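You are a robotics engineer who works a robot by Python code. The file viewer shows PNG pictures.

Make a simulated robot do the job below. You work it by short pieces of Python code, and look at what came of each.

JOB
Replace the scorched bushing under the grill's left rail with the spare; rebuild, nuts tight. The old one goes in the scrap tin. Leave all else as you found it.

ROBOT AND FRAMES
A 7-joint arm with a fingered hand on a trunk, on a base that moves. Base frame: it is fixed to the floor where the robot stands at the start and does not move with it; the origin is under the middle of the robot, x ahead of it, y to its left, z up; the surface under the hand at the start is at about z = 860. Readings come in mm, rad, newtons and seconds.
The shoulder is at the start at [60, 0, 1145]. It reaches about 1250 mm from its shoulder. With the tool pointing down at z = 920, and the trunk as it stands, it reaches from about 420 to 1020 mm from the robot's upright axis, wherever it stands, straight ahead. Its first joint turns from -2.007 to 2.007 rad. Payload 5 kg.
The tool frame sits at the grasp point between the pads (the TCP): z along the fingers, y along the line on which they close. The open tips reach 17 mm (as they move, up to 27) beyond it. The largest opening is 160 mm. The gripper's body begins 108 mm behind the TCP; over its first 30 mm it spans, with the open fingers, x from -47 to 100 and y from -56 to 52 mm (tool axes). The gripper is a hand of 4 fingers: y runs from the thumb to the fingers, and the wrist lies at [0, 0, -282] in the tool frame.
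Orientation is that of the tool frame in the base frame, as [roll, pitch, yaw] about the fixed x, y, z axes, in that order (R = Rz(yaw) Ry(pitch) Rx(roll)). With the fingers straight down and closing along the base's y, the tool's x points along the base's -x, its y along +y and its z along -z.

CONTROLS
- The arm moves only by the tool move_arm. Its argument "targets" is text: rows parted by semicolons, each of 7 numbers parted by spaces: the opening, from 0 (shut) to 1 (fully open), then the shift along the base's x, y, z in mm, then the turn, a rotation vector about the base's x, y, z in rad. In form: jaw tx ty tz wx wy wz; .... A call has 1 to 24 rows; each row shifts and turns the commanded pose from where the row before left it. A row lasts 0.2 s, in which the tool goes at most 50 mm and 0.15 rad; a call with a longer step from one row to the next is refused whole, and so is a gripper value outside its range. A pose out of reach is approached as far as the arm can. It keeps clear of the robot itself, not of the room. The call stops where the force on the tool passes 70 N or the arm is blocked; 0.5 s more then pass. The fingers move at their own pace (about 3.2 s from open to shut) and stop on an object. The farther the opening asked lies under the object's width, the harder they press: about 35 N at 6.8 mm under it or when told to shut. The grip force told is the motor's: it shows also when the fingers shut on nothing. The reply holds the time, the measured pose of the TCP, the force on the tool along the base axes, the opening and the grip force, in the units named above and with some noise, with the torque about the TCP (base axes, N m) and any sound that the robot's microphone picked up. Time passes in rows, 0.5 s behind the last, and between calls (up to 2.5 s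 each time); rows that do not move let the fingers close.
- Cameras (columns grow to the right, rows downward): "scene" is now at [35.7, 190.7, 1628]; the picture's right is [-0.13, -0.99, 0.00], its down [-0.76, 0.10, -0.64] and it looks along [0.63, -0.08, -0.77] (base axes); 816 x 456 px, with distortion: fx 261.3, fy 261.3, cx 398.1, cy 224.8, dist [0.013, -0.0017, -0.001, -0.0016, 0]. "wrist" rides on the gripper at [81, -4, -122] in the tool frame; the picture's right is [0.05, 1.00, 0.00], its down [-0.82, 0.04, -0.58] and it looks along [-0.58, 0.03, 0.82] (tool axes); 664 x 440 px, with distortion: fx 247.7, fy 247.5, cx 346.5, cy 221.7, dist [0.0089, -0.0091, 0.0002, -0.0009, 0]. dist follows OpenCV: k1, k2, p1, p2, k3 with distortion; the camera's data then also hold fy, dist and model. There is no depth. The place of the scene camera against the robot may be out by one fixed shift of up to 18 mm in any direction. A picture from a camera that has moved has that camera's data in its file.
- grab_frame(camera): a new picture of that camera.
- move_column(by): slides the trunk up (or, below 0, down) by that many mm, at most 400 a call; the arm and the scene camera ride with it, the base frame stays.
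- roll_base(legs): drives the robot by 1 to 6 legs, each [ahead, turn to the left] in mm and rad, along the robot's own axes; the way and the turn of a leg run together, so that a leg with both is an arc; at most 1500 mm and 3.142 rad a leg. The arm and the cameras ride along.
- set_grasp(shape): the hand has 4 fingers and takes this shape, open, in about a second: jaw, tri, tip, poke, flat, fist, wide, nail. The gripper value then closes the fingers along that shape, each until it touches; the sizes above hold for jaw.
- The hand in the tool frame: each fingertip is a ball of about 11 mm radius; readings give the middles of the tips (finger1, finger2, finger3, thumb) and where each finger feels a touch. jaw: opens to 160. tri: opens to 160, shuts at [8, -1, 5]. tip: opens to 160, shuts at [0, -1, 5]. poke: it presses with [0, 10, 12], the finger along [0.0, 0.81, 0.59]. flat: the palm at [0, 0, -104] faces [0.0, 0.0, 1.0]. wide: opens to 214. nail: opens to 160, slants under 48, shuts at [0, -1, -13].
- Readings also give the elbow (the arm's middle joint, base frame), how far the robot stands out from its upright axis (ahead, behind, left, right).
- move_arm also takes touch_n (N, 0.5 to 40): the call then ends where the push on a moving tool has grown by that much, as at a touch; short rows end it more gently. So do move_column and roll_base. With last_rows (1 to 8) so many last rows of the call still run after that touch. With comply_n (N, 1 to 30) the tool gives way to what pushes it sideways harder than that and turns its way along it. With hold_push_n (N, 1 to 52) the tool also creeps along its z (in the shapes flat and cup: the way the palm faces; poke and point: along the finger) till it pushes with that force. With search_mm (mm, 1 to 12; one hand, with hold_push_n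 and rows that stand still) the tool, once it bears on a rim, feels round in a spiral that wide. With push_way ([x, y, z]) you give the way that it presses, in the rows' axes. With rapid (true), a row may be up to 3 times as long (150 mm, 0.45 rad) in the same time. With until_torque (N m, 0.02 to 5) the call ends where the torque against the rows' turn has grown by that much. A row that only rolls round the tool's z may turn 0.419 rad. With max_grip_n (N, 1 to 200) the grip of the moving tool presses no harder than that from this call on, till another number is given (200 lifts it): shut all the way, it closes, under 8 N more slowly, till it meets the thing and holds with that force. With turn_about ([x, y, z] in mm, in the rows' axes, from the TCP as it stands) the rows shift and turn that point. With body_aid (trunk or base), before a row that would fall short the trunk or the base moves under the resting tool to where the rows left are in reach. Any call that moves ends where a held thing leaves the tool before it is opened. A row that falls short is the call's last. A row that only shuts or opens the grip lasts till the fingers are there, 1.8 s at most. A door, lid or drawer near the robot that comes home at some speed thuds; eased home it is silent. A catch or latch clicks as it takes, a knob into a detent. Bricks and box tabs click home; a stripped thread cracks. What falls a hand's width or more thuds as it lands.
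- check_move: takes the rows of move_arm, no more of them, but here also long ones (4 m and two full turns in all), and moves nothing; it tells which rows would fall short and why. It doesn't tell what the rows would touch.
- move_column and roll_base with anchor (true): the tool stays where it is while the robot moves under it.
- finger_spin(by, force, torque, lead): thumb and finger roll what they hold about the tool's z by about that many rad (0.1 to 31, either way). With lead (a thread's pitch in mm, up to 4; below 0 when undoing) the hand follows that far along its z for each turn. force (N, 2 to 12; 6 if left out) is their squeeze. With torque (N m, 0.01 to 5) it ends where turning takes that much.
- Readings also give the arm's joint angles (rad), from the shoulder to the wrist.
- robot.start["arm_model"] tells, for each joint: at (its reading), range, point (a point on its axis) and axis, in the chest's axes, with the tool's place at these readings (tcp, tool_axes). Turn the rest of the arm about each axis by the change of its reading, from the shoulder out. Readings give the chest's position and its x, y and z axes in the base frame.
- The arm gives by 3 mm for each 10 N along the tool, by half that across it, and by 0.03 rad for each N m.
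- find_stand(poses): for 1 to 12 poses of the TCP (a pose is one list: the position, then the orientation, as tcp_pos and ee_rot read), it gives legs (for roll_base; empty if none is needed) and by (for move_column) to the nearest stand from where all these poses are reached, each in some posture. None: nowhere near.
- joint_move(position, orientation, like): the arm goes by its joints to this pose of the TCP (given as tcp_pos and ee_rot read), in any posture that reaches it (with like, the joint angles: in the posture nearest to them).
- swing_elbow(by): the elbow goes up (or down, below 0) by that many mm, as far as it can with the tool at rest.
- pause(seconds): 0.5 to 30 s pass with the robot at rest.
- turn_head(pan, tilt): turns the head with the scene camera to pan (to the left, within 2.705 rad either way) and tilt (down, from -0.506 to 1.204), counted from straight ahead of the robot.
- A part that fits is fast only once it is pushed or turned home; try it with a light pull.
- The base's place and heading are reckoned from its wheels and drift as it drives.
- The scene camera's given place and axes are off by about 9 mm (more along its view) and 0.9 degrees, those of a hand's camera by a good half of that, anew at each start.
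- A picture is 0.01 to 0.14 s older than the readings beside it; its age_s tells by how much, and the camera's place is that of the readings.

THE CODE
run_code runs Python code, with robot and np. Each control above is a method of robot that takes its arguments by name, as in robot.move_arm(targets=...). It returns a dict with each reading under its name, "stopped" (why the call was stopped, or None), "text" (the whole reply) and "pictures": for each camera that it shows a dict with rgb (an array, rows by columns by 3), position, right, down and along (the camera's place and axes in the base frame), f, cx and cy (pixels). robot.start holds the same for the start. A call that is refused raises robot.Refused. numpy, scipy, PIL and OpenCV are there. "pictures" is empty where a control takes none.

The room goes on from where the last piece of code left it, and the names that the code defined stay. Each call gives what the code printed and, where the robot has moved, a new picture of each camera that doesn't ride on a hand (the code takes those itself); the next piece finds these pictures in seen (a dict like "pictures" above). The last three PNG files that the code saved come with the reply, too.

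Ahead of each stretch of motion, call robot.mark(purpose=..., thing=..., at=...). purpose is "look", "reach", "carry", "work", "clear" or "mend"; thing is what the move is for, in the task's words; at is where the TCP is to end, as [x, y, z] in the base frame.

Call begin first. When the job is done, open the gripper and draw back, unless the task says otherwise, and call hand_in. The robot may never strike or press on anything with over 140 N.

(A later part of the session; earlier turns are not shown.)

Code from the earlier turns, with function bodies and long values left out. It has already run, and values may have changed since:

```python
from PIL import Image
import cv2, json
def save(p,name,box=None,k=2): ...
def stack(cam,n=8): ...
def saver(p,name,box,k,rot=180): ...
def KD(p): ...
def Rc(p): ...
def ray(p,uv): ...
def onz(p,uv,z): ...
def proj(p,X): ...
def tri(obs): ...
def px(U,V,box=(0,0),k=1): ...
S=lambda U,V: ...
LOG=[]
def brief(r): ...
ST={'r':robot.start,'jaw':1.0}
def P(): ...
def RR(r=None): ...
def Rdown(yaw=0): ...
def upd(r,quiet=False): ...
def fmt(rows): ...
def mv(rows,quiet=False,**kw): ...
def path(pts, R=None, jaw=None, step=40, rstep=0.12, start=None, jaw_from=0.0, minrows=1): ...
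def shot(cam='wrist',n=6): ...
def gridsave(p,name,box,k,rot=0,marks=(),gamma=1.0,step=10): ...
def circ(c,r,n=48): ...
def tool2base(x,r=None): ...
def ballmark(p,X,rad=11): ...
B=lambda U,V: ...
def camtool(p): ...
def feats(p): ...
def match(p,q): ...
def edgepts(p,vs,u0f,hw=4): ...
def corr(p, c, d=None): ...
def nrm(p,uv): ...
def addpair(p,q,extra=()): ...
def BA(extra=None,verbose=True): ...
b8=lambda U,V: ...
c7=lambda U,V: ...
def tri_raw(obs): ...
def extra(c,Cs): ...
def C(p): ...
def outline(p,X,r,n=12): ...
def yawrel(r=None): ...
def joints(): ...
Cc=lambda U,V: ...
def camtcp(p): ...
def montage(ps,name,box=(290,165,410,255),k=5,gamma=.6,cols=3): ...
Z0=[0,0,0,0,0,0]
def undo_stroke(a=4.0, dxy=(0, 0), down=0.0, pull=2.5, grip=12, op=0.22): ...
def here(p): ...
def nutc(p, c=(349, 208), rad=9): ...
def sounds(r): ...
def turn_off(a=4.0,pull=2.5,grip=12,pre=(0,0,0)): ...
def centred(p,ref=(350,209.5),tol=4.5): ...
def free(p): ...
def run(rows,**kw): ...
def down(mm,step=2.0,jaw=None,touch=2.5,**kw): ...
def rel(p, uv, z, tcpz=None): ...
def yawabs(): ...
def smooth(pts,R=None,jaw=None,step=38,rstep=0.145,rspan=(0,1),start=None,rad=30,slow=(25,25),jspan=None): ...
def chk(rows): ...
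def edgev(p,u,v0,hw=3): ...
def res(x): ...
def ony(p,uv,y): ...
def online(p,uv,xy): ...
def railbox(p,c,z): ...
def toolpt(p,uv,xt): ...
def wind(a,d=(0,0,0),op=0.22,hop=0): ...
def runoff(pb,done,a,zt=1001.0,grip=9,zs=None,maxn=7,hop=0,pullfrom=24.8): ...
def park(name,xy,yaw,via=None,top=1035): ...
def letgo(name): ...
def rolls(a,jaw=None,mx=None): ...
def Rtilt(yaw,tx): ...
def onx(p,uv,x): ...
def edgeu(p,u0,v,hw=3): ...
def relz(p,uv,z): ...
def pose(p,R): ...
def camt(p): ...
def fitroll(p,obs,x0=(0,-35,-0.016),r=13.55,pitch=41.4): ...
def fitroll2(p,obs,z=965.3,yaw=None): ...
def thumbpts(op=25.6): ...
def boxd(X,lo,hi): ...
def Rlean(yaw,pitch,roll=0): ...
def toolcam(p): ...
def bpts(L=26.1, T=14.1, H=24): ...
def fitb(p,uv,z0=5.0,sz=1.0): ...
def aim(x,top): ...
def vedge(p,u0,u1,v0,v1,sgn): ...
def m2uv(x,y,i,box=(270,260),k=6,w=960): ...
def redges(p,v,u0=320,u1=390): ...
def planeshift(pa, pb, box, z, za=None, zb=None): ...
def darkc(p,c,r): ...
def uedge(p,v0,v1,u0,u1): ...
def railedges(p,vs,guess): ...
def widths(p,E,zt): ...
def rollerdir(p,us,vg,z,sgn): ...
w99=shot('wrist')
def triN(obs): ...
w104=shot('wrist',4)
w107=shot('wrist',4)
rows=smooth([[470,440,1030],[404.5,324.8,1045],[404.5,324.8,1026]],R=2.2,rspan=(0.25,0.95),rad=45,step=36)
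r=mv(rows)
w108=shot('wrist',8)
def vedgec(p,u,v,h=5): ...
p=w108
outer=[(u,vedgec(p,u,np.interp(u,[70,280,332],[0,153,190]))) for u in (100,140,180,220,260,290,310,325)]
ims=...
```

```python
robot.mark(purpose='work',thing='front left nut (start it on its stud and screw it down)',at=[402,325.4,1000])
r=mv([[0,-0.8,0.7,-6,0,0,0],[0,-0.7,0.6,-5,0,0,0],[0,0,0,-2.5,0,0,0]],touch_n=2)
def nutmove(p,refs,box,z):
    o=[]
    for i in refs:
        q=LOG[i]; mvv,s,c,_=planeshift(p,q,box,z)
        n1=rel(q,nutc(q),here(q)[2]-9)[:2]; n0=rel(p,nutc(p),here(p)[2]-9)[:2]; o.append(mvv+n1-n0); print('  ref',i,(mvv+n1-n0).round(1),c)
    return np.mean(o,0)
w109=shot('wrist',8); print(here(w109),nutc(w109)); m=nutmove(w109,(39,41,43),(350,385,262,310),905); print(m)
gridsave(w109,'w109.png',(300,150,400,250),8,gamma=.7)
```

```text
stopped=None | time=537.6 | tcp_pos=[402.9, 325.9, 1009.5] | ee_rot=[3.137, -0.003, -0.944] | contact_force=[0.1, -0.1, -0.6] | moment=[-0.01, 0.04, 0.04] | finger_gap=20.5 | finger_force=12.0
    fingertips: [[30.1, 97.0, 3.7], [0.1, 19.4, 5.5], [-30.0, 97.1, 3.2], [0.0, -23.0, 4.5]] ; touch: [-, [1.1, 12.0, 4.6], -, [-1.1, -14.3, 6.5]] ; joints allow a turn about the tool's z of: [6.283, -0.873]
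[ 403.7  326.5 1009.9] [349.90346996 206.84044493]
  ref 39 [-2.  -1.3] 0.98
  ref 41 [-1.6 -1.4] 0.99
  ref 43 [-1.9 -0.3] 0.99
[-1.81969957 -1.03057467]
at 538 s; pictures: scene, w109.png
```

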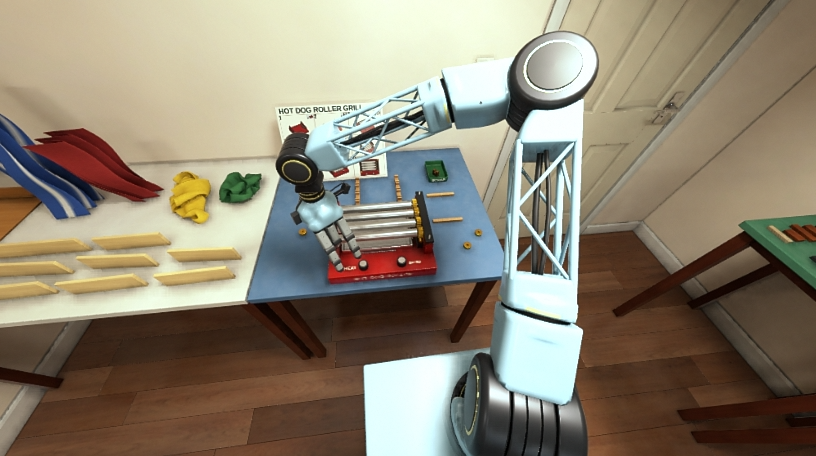

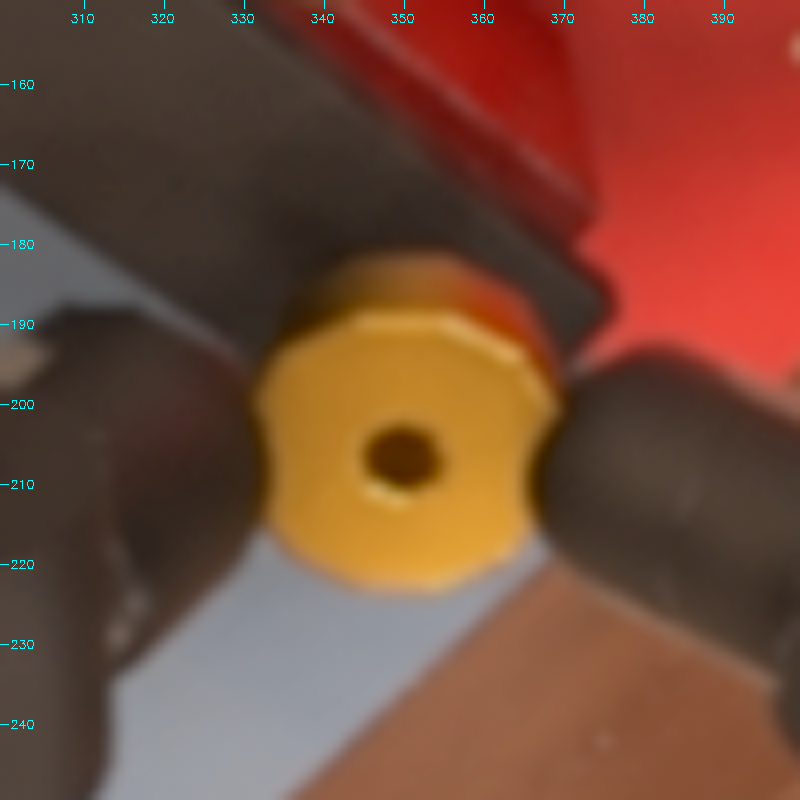

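```python
p=w109
outer=[(u,vedgec(p,u,np.interp(u,[40,300,331],[0,172.5,194]),7)) for u in (100,140,180,220,260,290,305,315)]
print(np.round(outer,1).tolist())
for z in (975,977,979):
    o=np.array([rel(p,uv,z) for uv in outer]); k=np.polyfit(o[:,0],o[:,1],1)
    c=rel(p,(376.8,188),z); print(z,'outer edge',k.round(4),'corner',c.round(1),'width',(np.polyval(k,c[0])-c[1]).round(1),'stud',(c[0]+13).round(1),(np.polyval(k,c[0]+13)-13-.65).round(1))
for zt in (7,9,11): print('nut',zt,rel(p,nutc(p),here(p)[2]-zt).round(1))
q=LOG[43]; print('ref: corner',rel(q,(376.8,189.5),977).round(1),'nut',[rel(q,nutc(q),z).round(1) for z in (991,993,995)])
gridsave(q,'a.png',(300,150,400,250),8,gamma=.7)
```

```text
[[100.0, 33.7], [140.0, 61.3], [180.0, 89.3], [220.0, 117.3], [260.0, 145.3], [290.0, 166.5], [305.0, 176.7], [315.0, 187.5]]
975 outer edge [-0.0184 14.6839] corner [-16.2 -12.2 -34.9] width 27.1 stud -3.2 1.1
977 outer edge [-0.0184 13.7213] corner [-15.4 -12.8 -32.9] width 26.8 stud -2.4 0.1
979 outer edge [-0.0184 12.7587] corner [-14.5 -13.5 -30.9] width 26.5 stud -1.5 -0.9
nut 7 [-0.  -0.5 -7. ]
nut 9 [-0.8  0.5 -9. ]
nut 11 [ -1.6   1.4 -11. ]
ref: corner [-15.2 -11.8 -24.5] nut [array([ -3.2,   2.5, -10.5]), array([-2.6,  1.4, -8.5]), array([-2. ,  0.2, -6.5])]
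at 538 s; pictures: a.png
```

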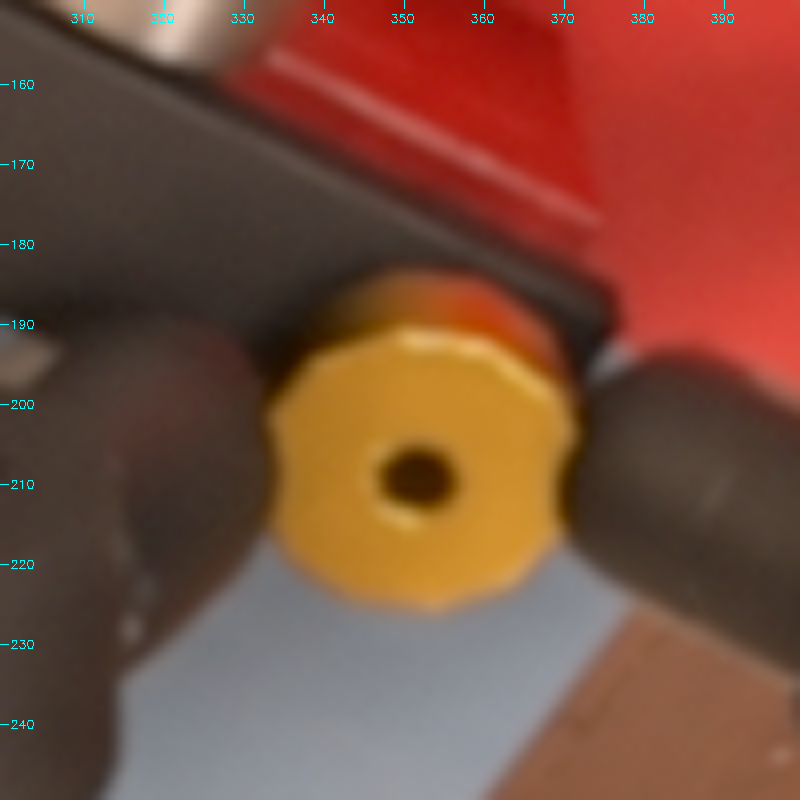

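```python
r=mv([[0,-1.4,-0.5,0,0,0,0]]+[[0,0,0,-1.2,0,0,0]]*8,touch_n=2)
w110=shot('wrist',6); print(here(w110),nutc(w110)); m=nutmove(w110,(39,41,43),(350,385,262,310),905); print(m)
gridsave(w110,'w110.png',(300,150,400,250),8,gamma=.7)
```

```text
stopped=stopped in row 9: the force on the tool changed by as much as was asked; the commanded pose now lies on the row's line, as far along as the tool got | time=539.9 | tcp_pos=[402.2, 325.5, 1003.7] | ee_rot=[3.139, -0.003, -0.942] | contact_force=[-2.0, 1.1, -1.1] | moment=[0.01, -0.01, 0.02] | finger_gap=20.0 | finger_force=11.8
    fingertips: [[30.1, 97.0, 3.7], [0.2, 20.1, 6.1], [-30.0, 97.1, 3.2], [0.0, -23.0, 4.5]] ; touch: [-, [1.0, 11.9, 6.1], -, [-0.9, -12.5, 6.3]] ; joints allow a turn about the tool's z of: [6.283, -0.873]
[ 402.1  325.3 1003.5] [350.26419237 206.89552889]
  ref 39 [-0.1 -0.5] 0.98
  ref 41 [-0.3 -0.6] 0.98
  ref 43 [-0.6  0.5] 0.99
[-0.34471111 -0.21540362]
at 540 s; pictures: scene, w110.png
```

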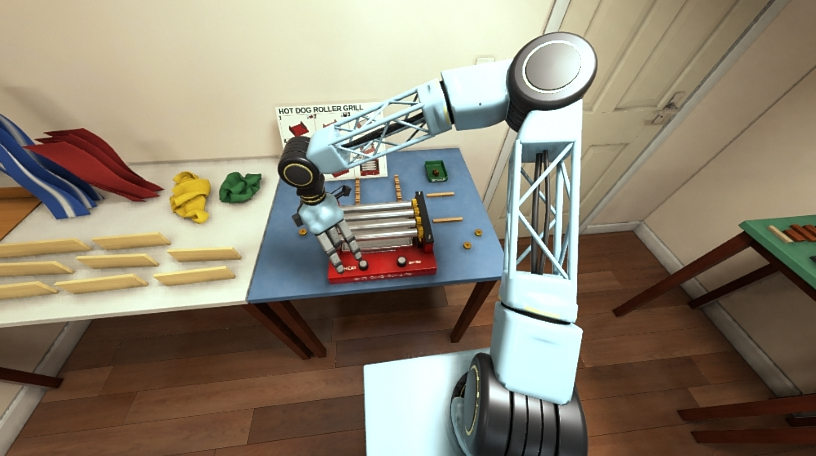

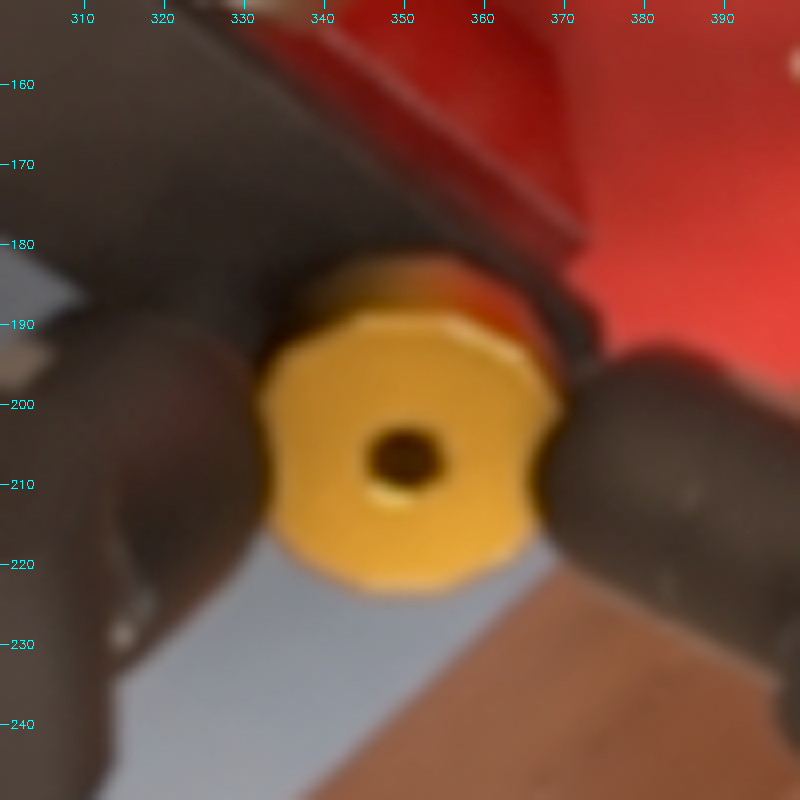

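```python
def turn_on(a,feed=0.8,grip=10,tq=0.15,lat=(0,0),close=True,mx=0.41):
    rows=([[0,*Z0],[0,*Z0]] if close else [])+[[0,lat[0],lat[1],-feed,0,0,-0.14]]+rolls(-(a-0.14),0,mx)
    y0=yawabs(); r=mv(rows,quiet=True,max_grip_n=grip,until_torque=tq); p=shot(n=3)
    print(f"  turned: j7 {r['joint angles'][6]} at {here(p).round(1)} f {r['contact_force']} M {r['moment']} gap {r['finger_gap']} {r['finger_force']} nut {nutc(p).round(1)} stop {r['stopped']}",sounds(r))
    return p
NP=[w110]
p=turn_on(4.9,feed=1.0,grip=12,lat=(-0.3,0.15),close=False); NP.append(p)
print(ST['r']['joint angles'])
montage(NP,'m.png',box=(300,160,400,250),k=6)
```

```text
turned: j7 1.93 at [ 401.5  325.2 1002.6] f [1.3, -3.2, 1.1] M [-0.06, -0.03, 0.04] gap 19.8 12.1 nut [351.5 207.4] stop None []
[-0.305, 0.393, 0.361, 2.04, -0.204, 0.738, 1.93]
at 543 s; pictures: scene, m.png
```

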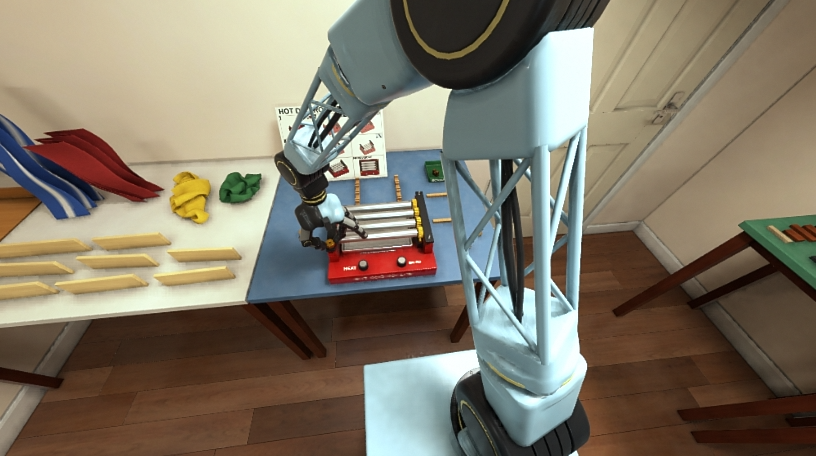

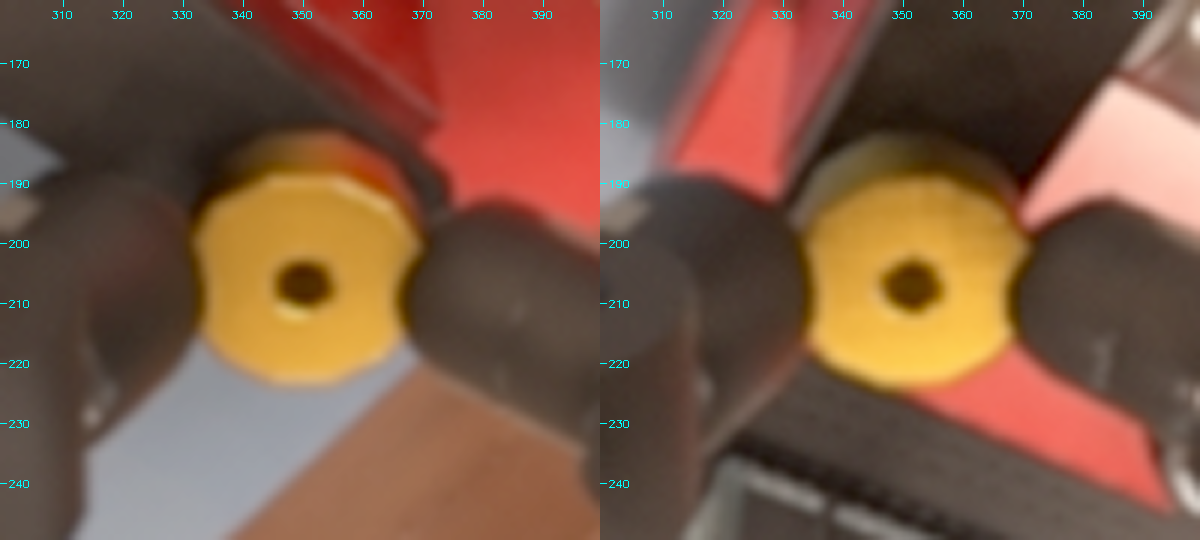

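```python
def cycle(a,zt,grip=10,tq=0.15,hop=0,feed=0.5,mx=0.41,tol=5):
    pb=LOG[-1] if LOG[-1]['rgb'].shape[1]==664 else NP[-1]
    f=np.array(pb['r']['contact_force']); dz=np.clip(zt+feed-here(pb)[2],-1.2,1.2)
    pa=wind(a,np.r_[np.clip(0.04*f[:2],-.3,.3),dz],hop=hop); NP.append(pa)
    if not centred(pa,(350,207),tol): print('not centred'); return False
    pb=turn_on(a,feed=feed,grip=grip,tq=tq,mx=mx); NP.append(pb)
    return not pb['r']['stopped'] and pb['r']['finger_gap']>15
TOT=4.9
for zt in (1001.3,1000.6):
    ok=cycle(4.9,zt); TOT+=4.9; print(TOT)
    if not ok: break
montage(NP[-6:],'m.png',box=(310,175,390,240),k=7)
```

```text
wound: yaw 2.21 j7 -2.269 at [ 401.6  326.1 1001.4] f [-0.7, 0.0, -0.1] nut [349.8 206.9] stop None []
  turned: j7 1.927 at [ 402.   325.  1001.4] f [-0.2, -3.4, 0.3] M [-0.03, -0.01, 0.0] gap 21.6 9.9 nut [350.3 209. ] stop None []
9.8
  wound: yaw 2.20 j7 -2.265 at [ 403.   325.  1000.8] f [-0.3, 0.1, -0.2] nut [350.7 209. ] stop None []
  turned: j7 1.939 at [ 403.4  325.2 1000.9] f [1.2, 1.4, -0.6] M [0.0, -0.01, 0.01] gap 22.0 10.1 nut [350.2 208.3] stop None []
14.700000000000001
at 561 s; pictures: scene, m.png
```

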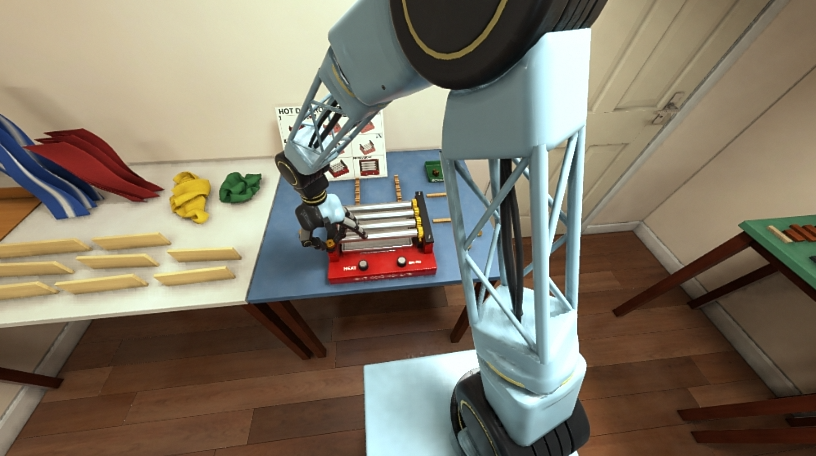

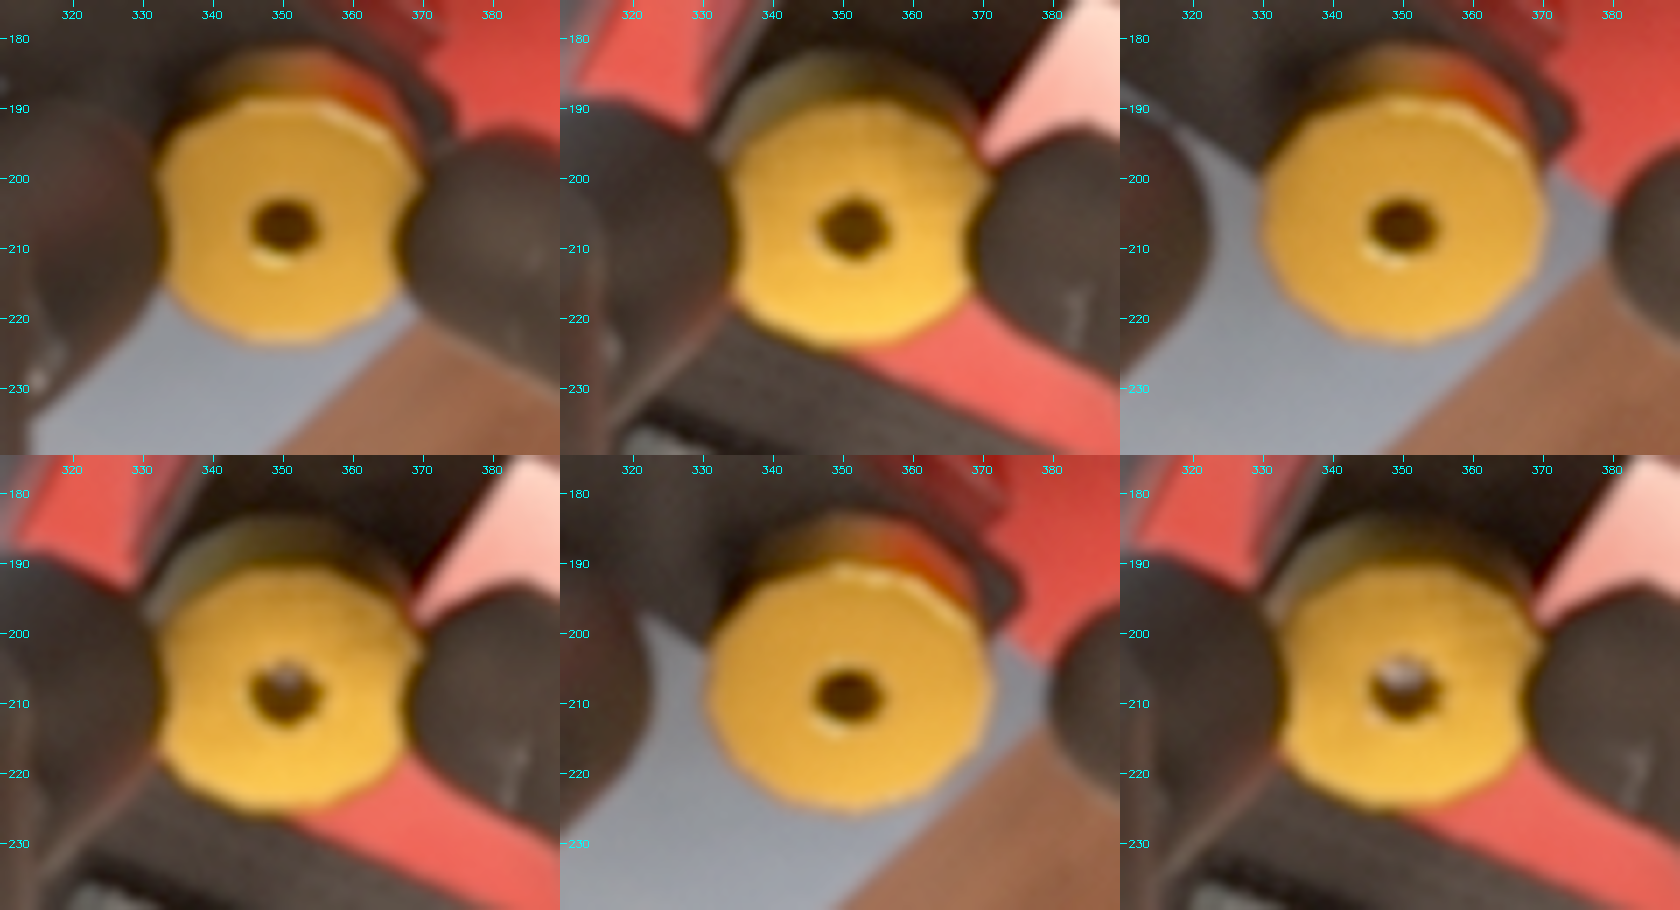

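```python
for zt in (1000.2,999.8,999.6):
    ok=cycle(4.9,zt,grip=14,feed=0.3); TOT+=4.9; print(TOT,yawabs())
    if not ok: break
montage(NP[-6:],'m.png',box=(310,175,390,240),k=7)
```

```text
wound: yaw 2.21 j7 -2.264 at [401.6 324.2 999.6] f [-0.6, -0.4, 0.2] nut [347.9 209. ] stop None []
  turned: j7 1.937 at [ 403.4  325.3 1000.3] f [4.1, -1.9, 0.2] M [-0.04, -0.05, 0.03] gap 20.2 13.9 nut [350.1 208.9] stop None []
19.6 -2.710592653589793
  wound: yaw 2.20 j7 -2.269 at [401.4 325.9 999.2] f [-0.2, 1.0, 0.1] nut [349.9 207.8] stop None []
  turned: j7 1.922 at [401.6 324.7 998.2] f [1.1, 0.2, -0.1] M [0.0, 0.0, 0.05] gap 22.7 13.9 nut [351.4 208.8] stop None []
24.5 -2.7005926535897933
  wound: yaw 2.21 j7 -2.271 at [ 402.   324.8 1000. ] f [0.7, 1.1, -0.9] nut [349.6 206.3] stop None []
  turned: j7 1.927 at [ 406.6  325.4 1006.4] f [8.7, -1.3, 12.4] M [-0.15, -0.12, 0.13] gap 20.3 9.3 nut [348.5 206.1] stop None []
29.4 -2.701592653589793
at 589 s; pictures: scene, m.png
```

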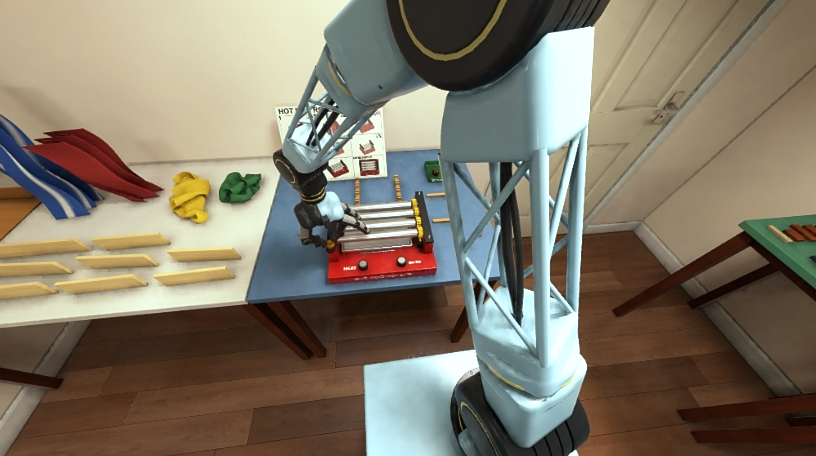

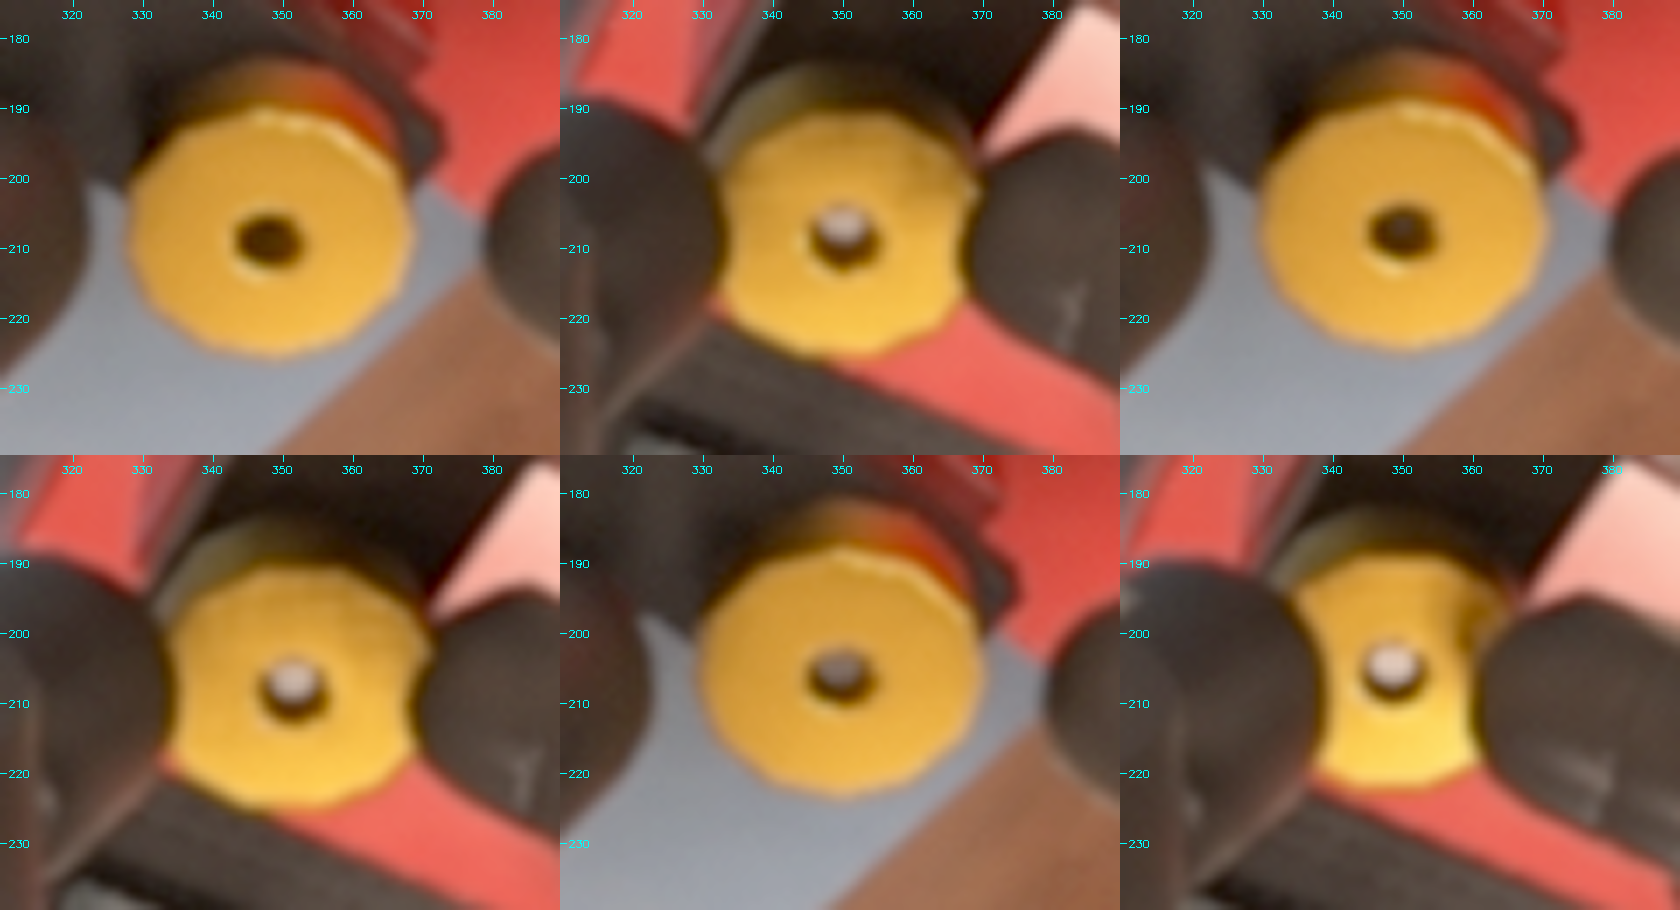

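```python
r=mv([[0.22,*Z0],[0.22,0,0,-3.0,0,0,-0.06]]); p=shot(n=4); NP.append(p); print(here(p),nutc(p),yawabs())
montage([p,LOG[33],LOG[36]],'m.png',box=(310,175,390,240),k=7); gridsave(p,'a.png',(200,100,560,300),3,step=20,gamma=.7)
```

```text
stopped=None | time=591.8 | tcp_pos=[402.8, 325.8, 997.5] | ee_rot=[3.14, 0.004, 0.382] | contact_force=[0.3, 0.4, 0.1] | moment=[-0.02, 0.02, -0.01] | finger_gap=34.8 | finger_force=0.0
    fingertips: [[29.8, 123.2, -15.2], [-0.3, 28.1, 7.0], [-30.4, 124.7, -14.5], [-0.2, -30.4, 3.8]] ; joints allow a turn about the tool's z of: [2.094, -5.76]
[403.1 325.7 997.4] [350.74089574 208.87885655] -2.7595926535897934
at 592 s; pictures: scene, m.png, a.png
```

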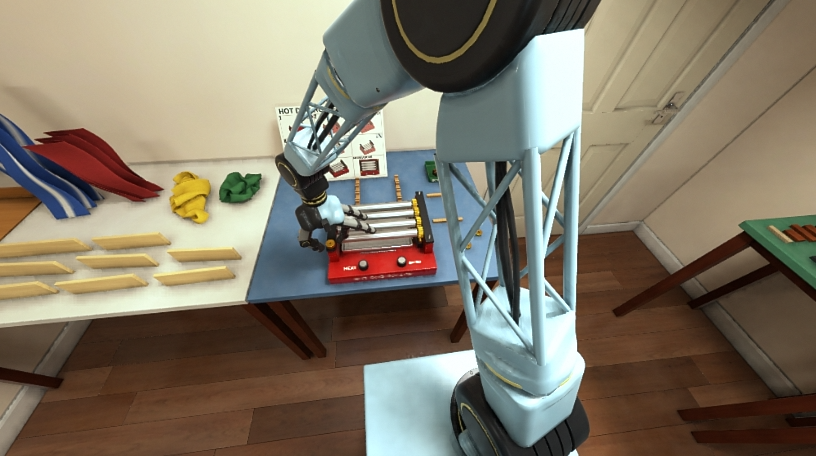

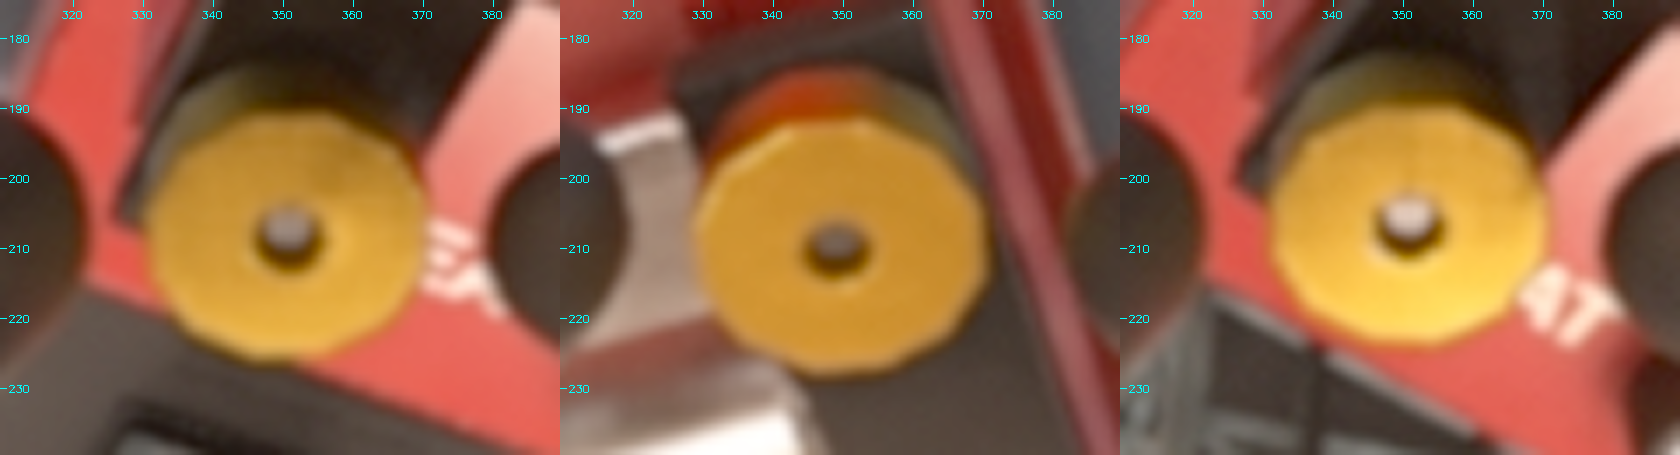

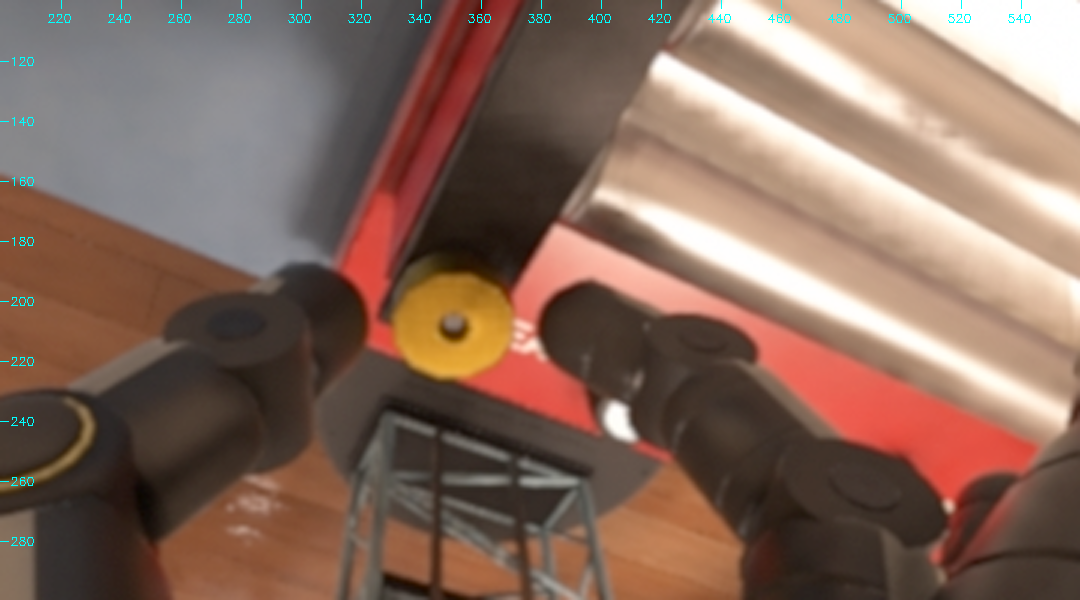

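```python
def phase(p,zt=None):
    # heading of the nut's 12-gon in the base frame (mod 30 deg), from the far half of its top outline
    c=nutc(p); zt=zt or 6; z=here(p)[2]-zt; q=C(p); ctr=onz(q,c,z); th=np.linspace(0,2*np.pi,240,endpoint=False); rr=np.arange(10,16,.1)
    X=ctr+np.stack([np.outer(np.cos(th),rr),np.outer(np.sin(th),rr),np.zeros((240,len(rr)))],-1); uv=proj(q,X.reshape(-1,3)).reshape(240,len(rr),2).astype(np.float32)
    im=cv2.remap(p['rgb'].astype(np.float32),uv[...,0],uv[...,1],cv2.INTER_CUBIC); g=im[...,1]+0.5*im[...,0]-1.2*im[...,2]; d=np.clip(-np.diff(g,axis=1),0,None)**3
    rad=(d*(rr[1:]-.05)).sum(1)/(d.sum(1)+1e-9); du=uv[:,30,0]-c[0]; ok=np.abs(du)<13 if p['r']['finger_gap']<28 else np.ones(240,bool)
    A=np.c_[[np.ones(240)]+[f(k*th) for k in (1,2,12) for f in (np.cos,np.sin)]].T; k=np.linalg.lstsq(A[ok],rad[ok],rcond=None)[0]
    return round(float(np.arctan2(k[6],k[5])/12),3),round(float(np.hypot(k[5],k[6])),2)
print('before',phase(NP[-1]),'orig',phase(LOG[33]))
def snug(a=0.72,dz=0,grip=25,tq=0.25,st=0.06):
    rows=([[ST['jaw'],0,0,dz,0,0,0]] if dz else [])+[[0,*Z0],[0,*Z0]]
    r=mv(rows,quiet=True,max_grip_n=grip); y0=yawabs(); m0=r['moment']; print('  grip',r['finger_gap'],r['finger_force'],r['contact_force'],m0,r['tcp_pos'])
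    pa=shot(n=3)
    r=mv([[0,0,0,0,0,0,-st]]*int(round(a/st)),quiet=True,until_torque=tq); p=shot(n=3); NP.extend([pa,p])
    print(f"  snug: turned {(y0-yawabs()+np.pi)%(2*np.pi)-np.pi:.2f} at {here(p).round(1)} f {r['contact_force']} M {r['moment']} gap {r['finger_gap']} {r['finger_force']} nut {nutc(p).round(1)} phase {phase(pa)} -> {phase(p)} stop {r['stopped']}",sounds(r))
    return p
p=snug(dz=-2)
montage(NP[-2:],'m.png',box=(310,175,390,240),k=8)
```

```text
before (0.196, 0.14) orig (-0.023, 0.15)
  grip 21.9 24.8 [-1.7, -0.6, -0.2] [-0.01, -0.01, -0.06] [401.5, 325.3, 994.4]
  snug: turned 0.41 at [402.3 324.2 995. ] f [-1.4, 0.0, -0.3] M [-0.02, -0.01, 0.2] gap 21.6 25.0 nut [350.7 210.4] phase (0.174, 0.18) -> (0.148, 0.16) stop stopped in row 8: the torque grew by the amount asked; the commanded pose is now the measured one []
at 595 s; pictures: scene, m.png
```

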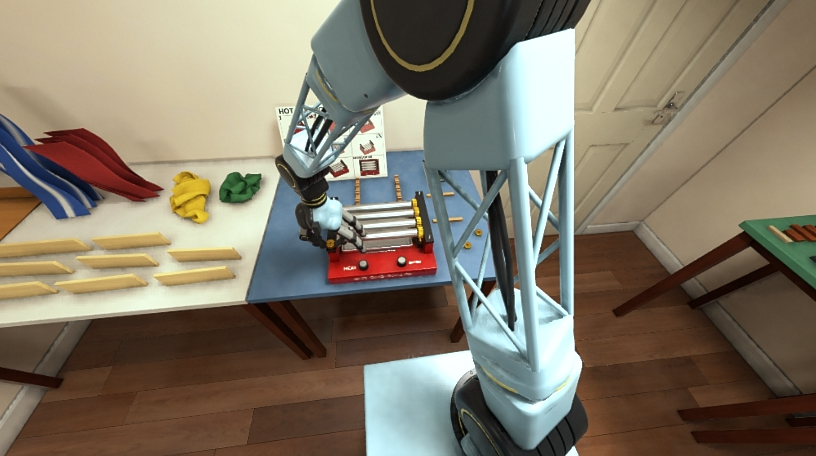

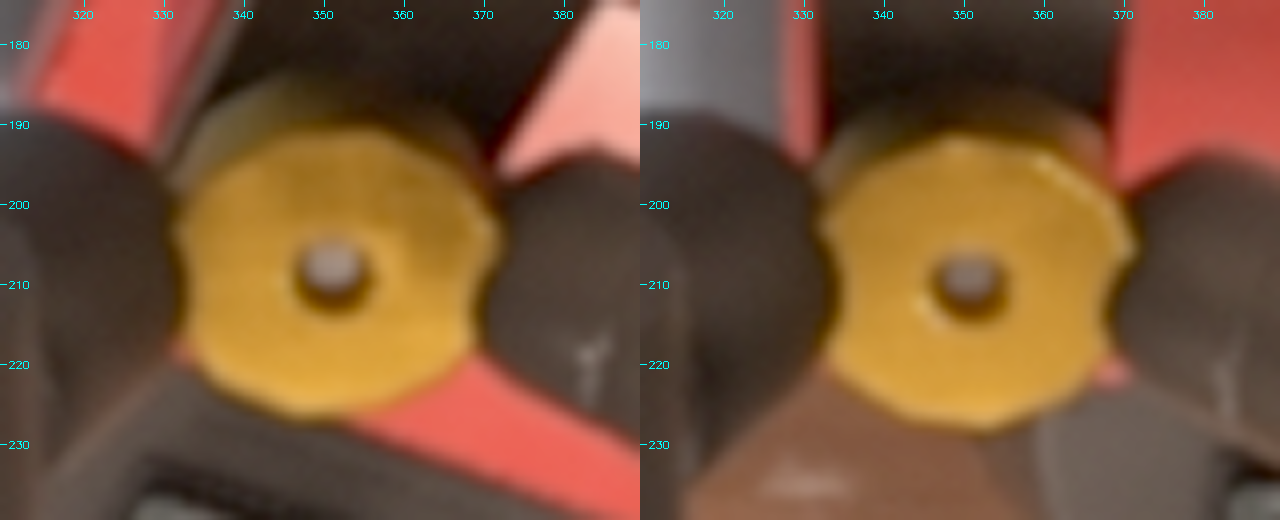

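```python
robot.mark(purpose='clear',thing='front left nut',at=[402,325,1020])
r=mv([[0.22,*Z0],[0.22,0,0,7,0,0,0],[0.22,0,0,14,0,0,0]],quiet=True); print(r['contact_force'],sounds(r))
tFL=shot(n=4); print(phase(tFL,26))
robot.mark(purpose='reach',thing='back left nut',at=[558.5,453,879])
y0=yawabs(); y0=y0 if y0<0 else y0-2*np.pi; print(y0)
rows=smooth([[430,350,1035],[555,452,1010],[558.5,453,900]],R=yawabs()+(-0.7-y0),jaw=0.22,rspan=(0,0.85),rad=50,step=34,rstep=0.149)
if chk(rows): r=run(rows,quiet=True)
p=shot('wrist',4); print(here(p),yawabs(),r['joint angles']); gridsave(p,'a.png',(290,140,410,250),6,gamma=.8)
c=nutc(p,(350,190),12); print(c,[rel(p,c,z).round(1) for z in (870.5,874)]); pN=p
```

```text
[0.2, -0.6, 0.0] []
(0.184, 0.16)
-3.177592653589793
20 rows: every row is in reach
[556.95 454.8  900.55] -0.7015926535897933 [-0.215, 0.927, 0.663, 1.492, -0.649, 0.949, 0.208]
[349.57322963 193.4880718 ] [array([  2.2,  -1.5, -30. ]), array([  0.7,  -0.3, -26.5])]
at 602 s; pictures: scene, a.png
```

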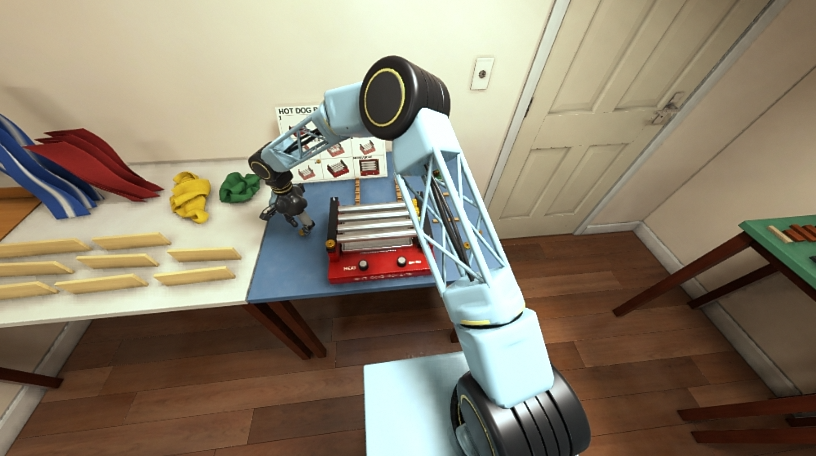

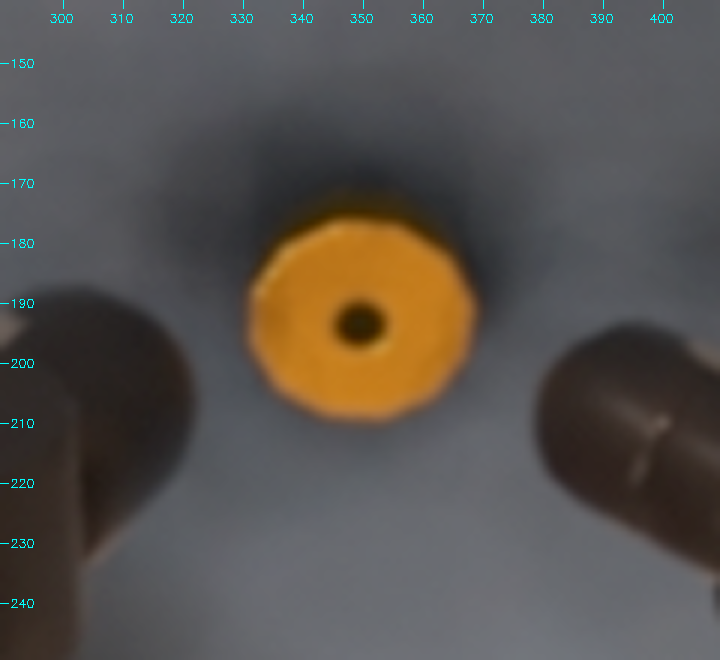

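```python
def picknut(p,name,at):
    c=nutc(p,(350,191),12); d=rel(p,c,871.3); dz=880.3-here(p)[2]
    r=mv([[0.22,d[0]*.35,d[1]*.35,dz*.42,0,0,0],[0.22,d[0]*.3,d[1]*.3,dz*.35,0,0,0],[0.22,0,0,dz*.15,0,0,0],[0.22,0,0,dz*.08,0,0,0]],touch_n=2.5,quiet=True)
    q=shot(n=4); c=nutc(q); d=rel(q,c,871.3); print('down',here(q).round(1),c.round(1),d.round(1),r['stopped'])
    if np.linalg.norm(d[:2])>3: return q,False
    robot.mark(purpose='carry',thing=name,at=at)
    k=0.6 if np.linalg.norm(d[:2])>1 else 0
    r=mv([[0.22,d[0]*k,d[1]*k,min(0,max(879-here(q)[2],-2.5)) if not r['stopped'] else 0,0,0,0],[0,*Z0],[0,*Z0],[0,0,0,5,0,0,0],[0,0,0,12,0,0,0]],max_grip_n=12,quiet=True)
    q=shot(n=4); print('held',here(q).round(1),nutc(q).round(1),r['finger_gap'],r['finger_force'],sounds(r)); return q,True
q,ok=picknut(pN,'back left nut',[598.5,322.5,1004]); montage([q,w107],'m.png',box=(310,175,390,240),k=7)
def refs(x,y): return [(q['i'],here(q).round(0).tolist(),round(float(np.arctan2(*RR(q['r']).apply([-1,0,0])[[1,0]])),2),round(q['r']['finger_gap'])) for q in LOG if q['rgb'].shape[1]==664 and abs(here(q)[0]-x)<8 and abs(here(q)[1]-y)<8 and q['r']['time']<400 and here(q)[2]<1010]
print(refs(599,321)); print(refs(595,21)); print(refs(399.5,24))
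```

```text
down [559.6 453.5 882. ] [349.3 204. ] [ -0.2   0.  -10.7] None
held [560.4 453.  897.6] [350.  206.8] 24.0 11.8 []
[(3, [602.0, 328.0, 988.0], -0.0, 43), (4, [603.0, 326.0, 988.0], -0.0, 28), (9, [600.0, 325.0, 999.0], -1.57, 42), (10, [600.0, 322.0, 999.0], -1.57, 22), (11, [601.0, 322.0, 999.0], -0.07, 21), (12, [601.0, 323.0, 1000.0], 0.98, 21), (13, [601.0, 324.0, 999.0], -3.03, 35), (14, [601.0, 322.0, 1000.0], 0.99, 21), (15, [601.0, 324.0, 1000.0], -3.03, 34), (16, [600.0, 323.0, 1001.0], 0.99, 20), (17, [600.0, 323.0, 1000.0], -3.03, 34), (18, [600.0, 323.0, 1001.0], 0.98, 20), (19, [599.0, 324.0, 1000.0], -3.03, 34), (20, [600.0, 323.0, 1002.0], 0.98, 19), (21, [601.0, 323.0, 998.0], 2.76, 35), (26, [599.0, 320.0, 1002.0], -3.04, 34), (27, [599.0, 320.0, 1004.0], 0.97, 22)]
[(59, [595.0, 21.0, 1000.0], 2.53, 37), (60, [595.0, 21.0, 1002.0], 0.75, 22), (61, [594.0, 20.0, 1000.0], 2.53, 36), (62, [595.0, 21.0, 1001.0], 0.75, 19), (63, [595.0, 22.0, 999.0], 2.53, 34), (64, [595.0, 21.0, 1000.0], 0.76, 21), (65, [596.0, 21.0, 1000.0], 2.52, 34), (66, [596.0, 21.0, 1001.0], 0.76, 20), (67, [596.0, 22.0, 1000.0], 2.53, 34), (68, [596.0, 20.0, 1000.0], 0.75, 21), (69, [595.0, 21.0, 1001.0], 2.53, 34), (70, [595.0, 21.0, 1003.0], 0.75, 23)]
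[(75, [400.0, 22.0, 1001.0], -0.8, 34), (76, [401.0, 26.0, 1003.0], 1.76, 20), (77, [400.0, 23.0, 999.0], -0.81, 36), (78, [401.0, 25.0, 1000.0], 1.76, 23), (79, [399.0, 25.0, 999.0], -0.81, 36), (80, [398.0, 23.0, 1000.0], 1.76, 22), (81, [399.0, 25.0, 1001.0], -0.8, 36), (82, [399.0, 25.0, 1001.0], 1.75, 23), (83, [398.0, 25.0, 1000.0], -0.81, 34), (84, [399.0, 24.0, 1001.0], 1.75, 21), (85, [400.0, 24.0, 1001.0], -0.81, 35), (86, [400.0, 24.0, 1000.0], 1.75, 21), (87, [399.0, 23.0, 1000.0], -0.81, 34), (88, [399.0, 24.0, 999.0], 1.75, 21), (89, [400.0, 24.0, 1000.0], -0.81, 34), (90, [400.0, 24.0, 999.0], 1.76, 21), (91, [399.0, 26.0, 1000.0], -0.81, 35), (92, [400.0, 23.0, 1001.0], 1.75, 22), (93, [399.0, 24.0, 999.0], -0.8, 34), (94, [399.0, 25.0, 1001.0], 1.75, 22), (95, [400.0, 22.0, 1001.0], -0.81, 34), (96, [400.0, 24.0, 1002.0], 1.75, 21)]
at 606 s; pictures: scene, m.png
```

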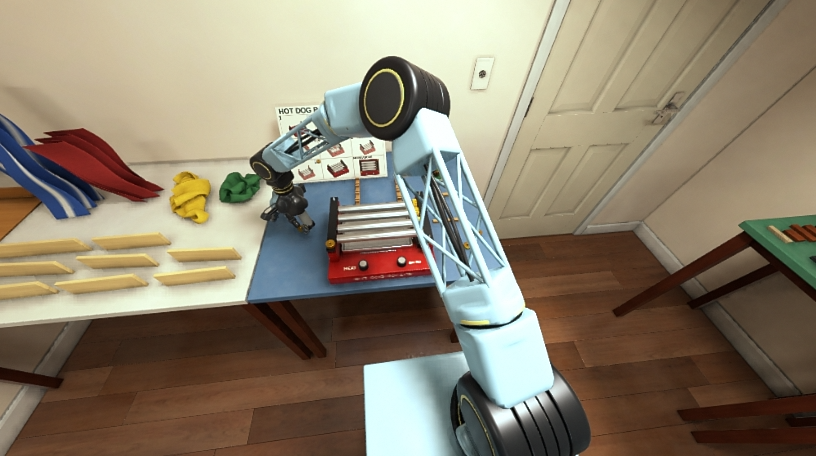

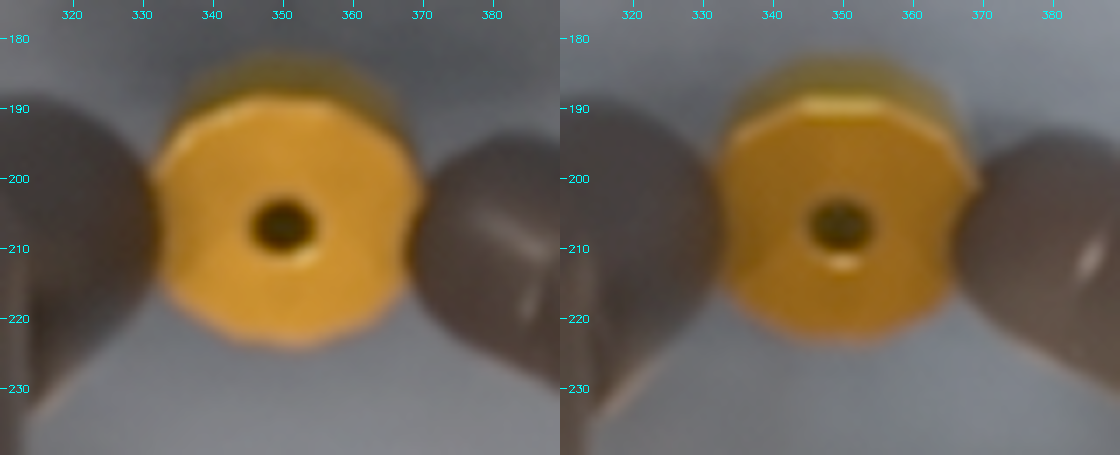

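```python
rows=smooth([[562,448,1030],[598,322.6,1042],[598,322.6,1014]],R=1.0,rspan=(0.05,0.97),rad=45,step=36)
if chk(rows): r=mv(rows,quiet=True); print(r['joint angles'],r["joints allow a turn about the tool's z of"])
w111=shot('wrist',8); print(here(w111),yawabs(),nutc(w111)); montage([w111,LOG[18]],'m.png',box=(280,130,420,250),k=6,gamma=.7); save(w111,'a.png',k=1.5); save(LOG[18],'b.png',k=1.5)
```

```text
14 rows: every row is in reach
[0.204, 0.922, 1.086, 1.553, -0.855, 1.208, -1.517] [5.76, -1.571]
[ 598.1   321.25 1012.85] 0.9975926535897931 [350.54369524 206.1857658 ]
at 609 s; pictures: scene, m.png, a.png, b.png
```

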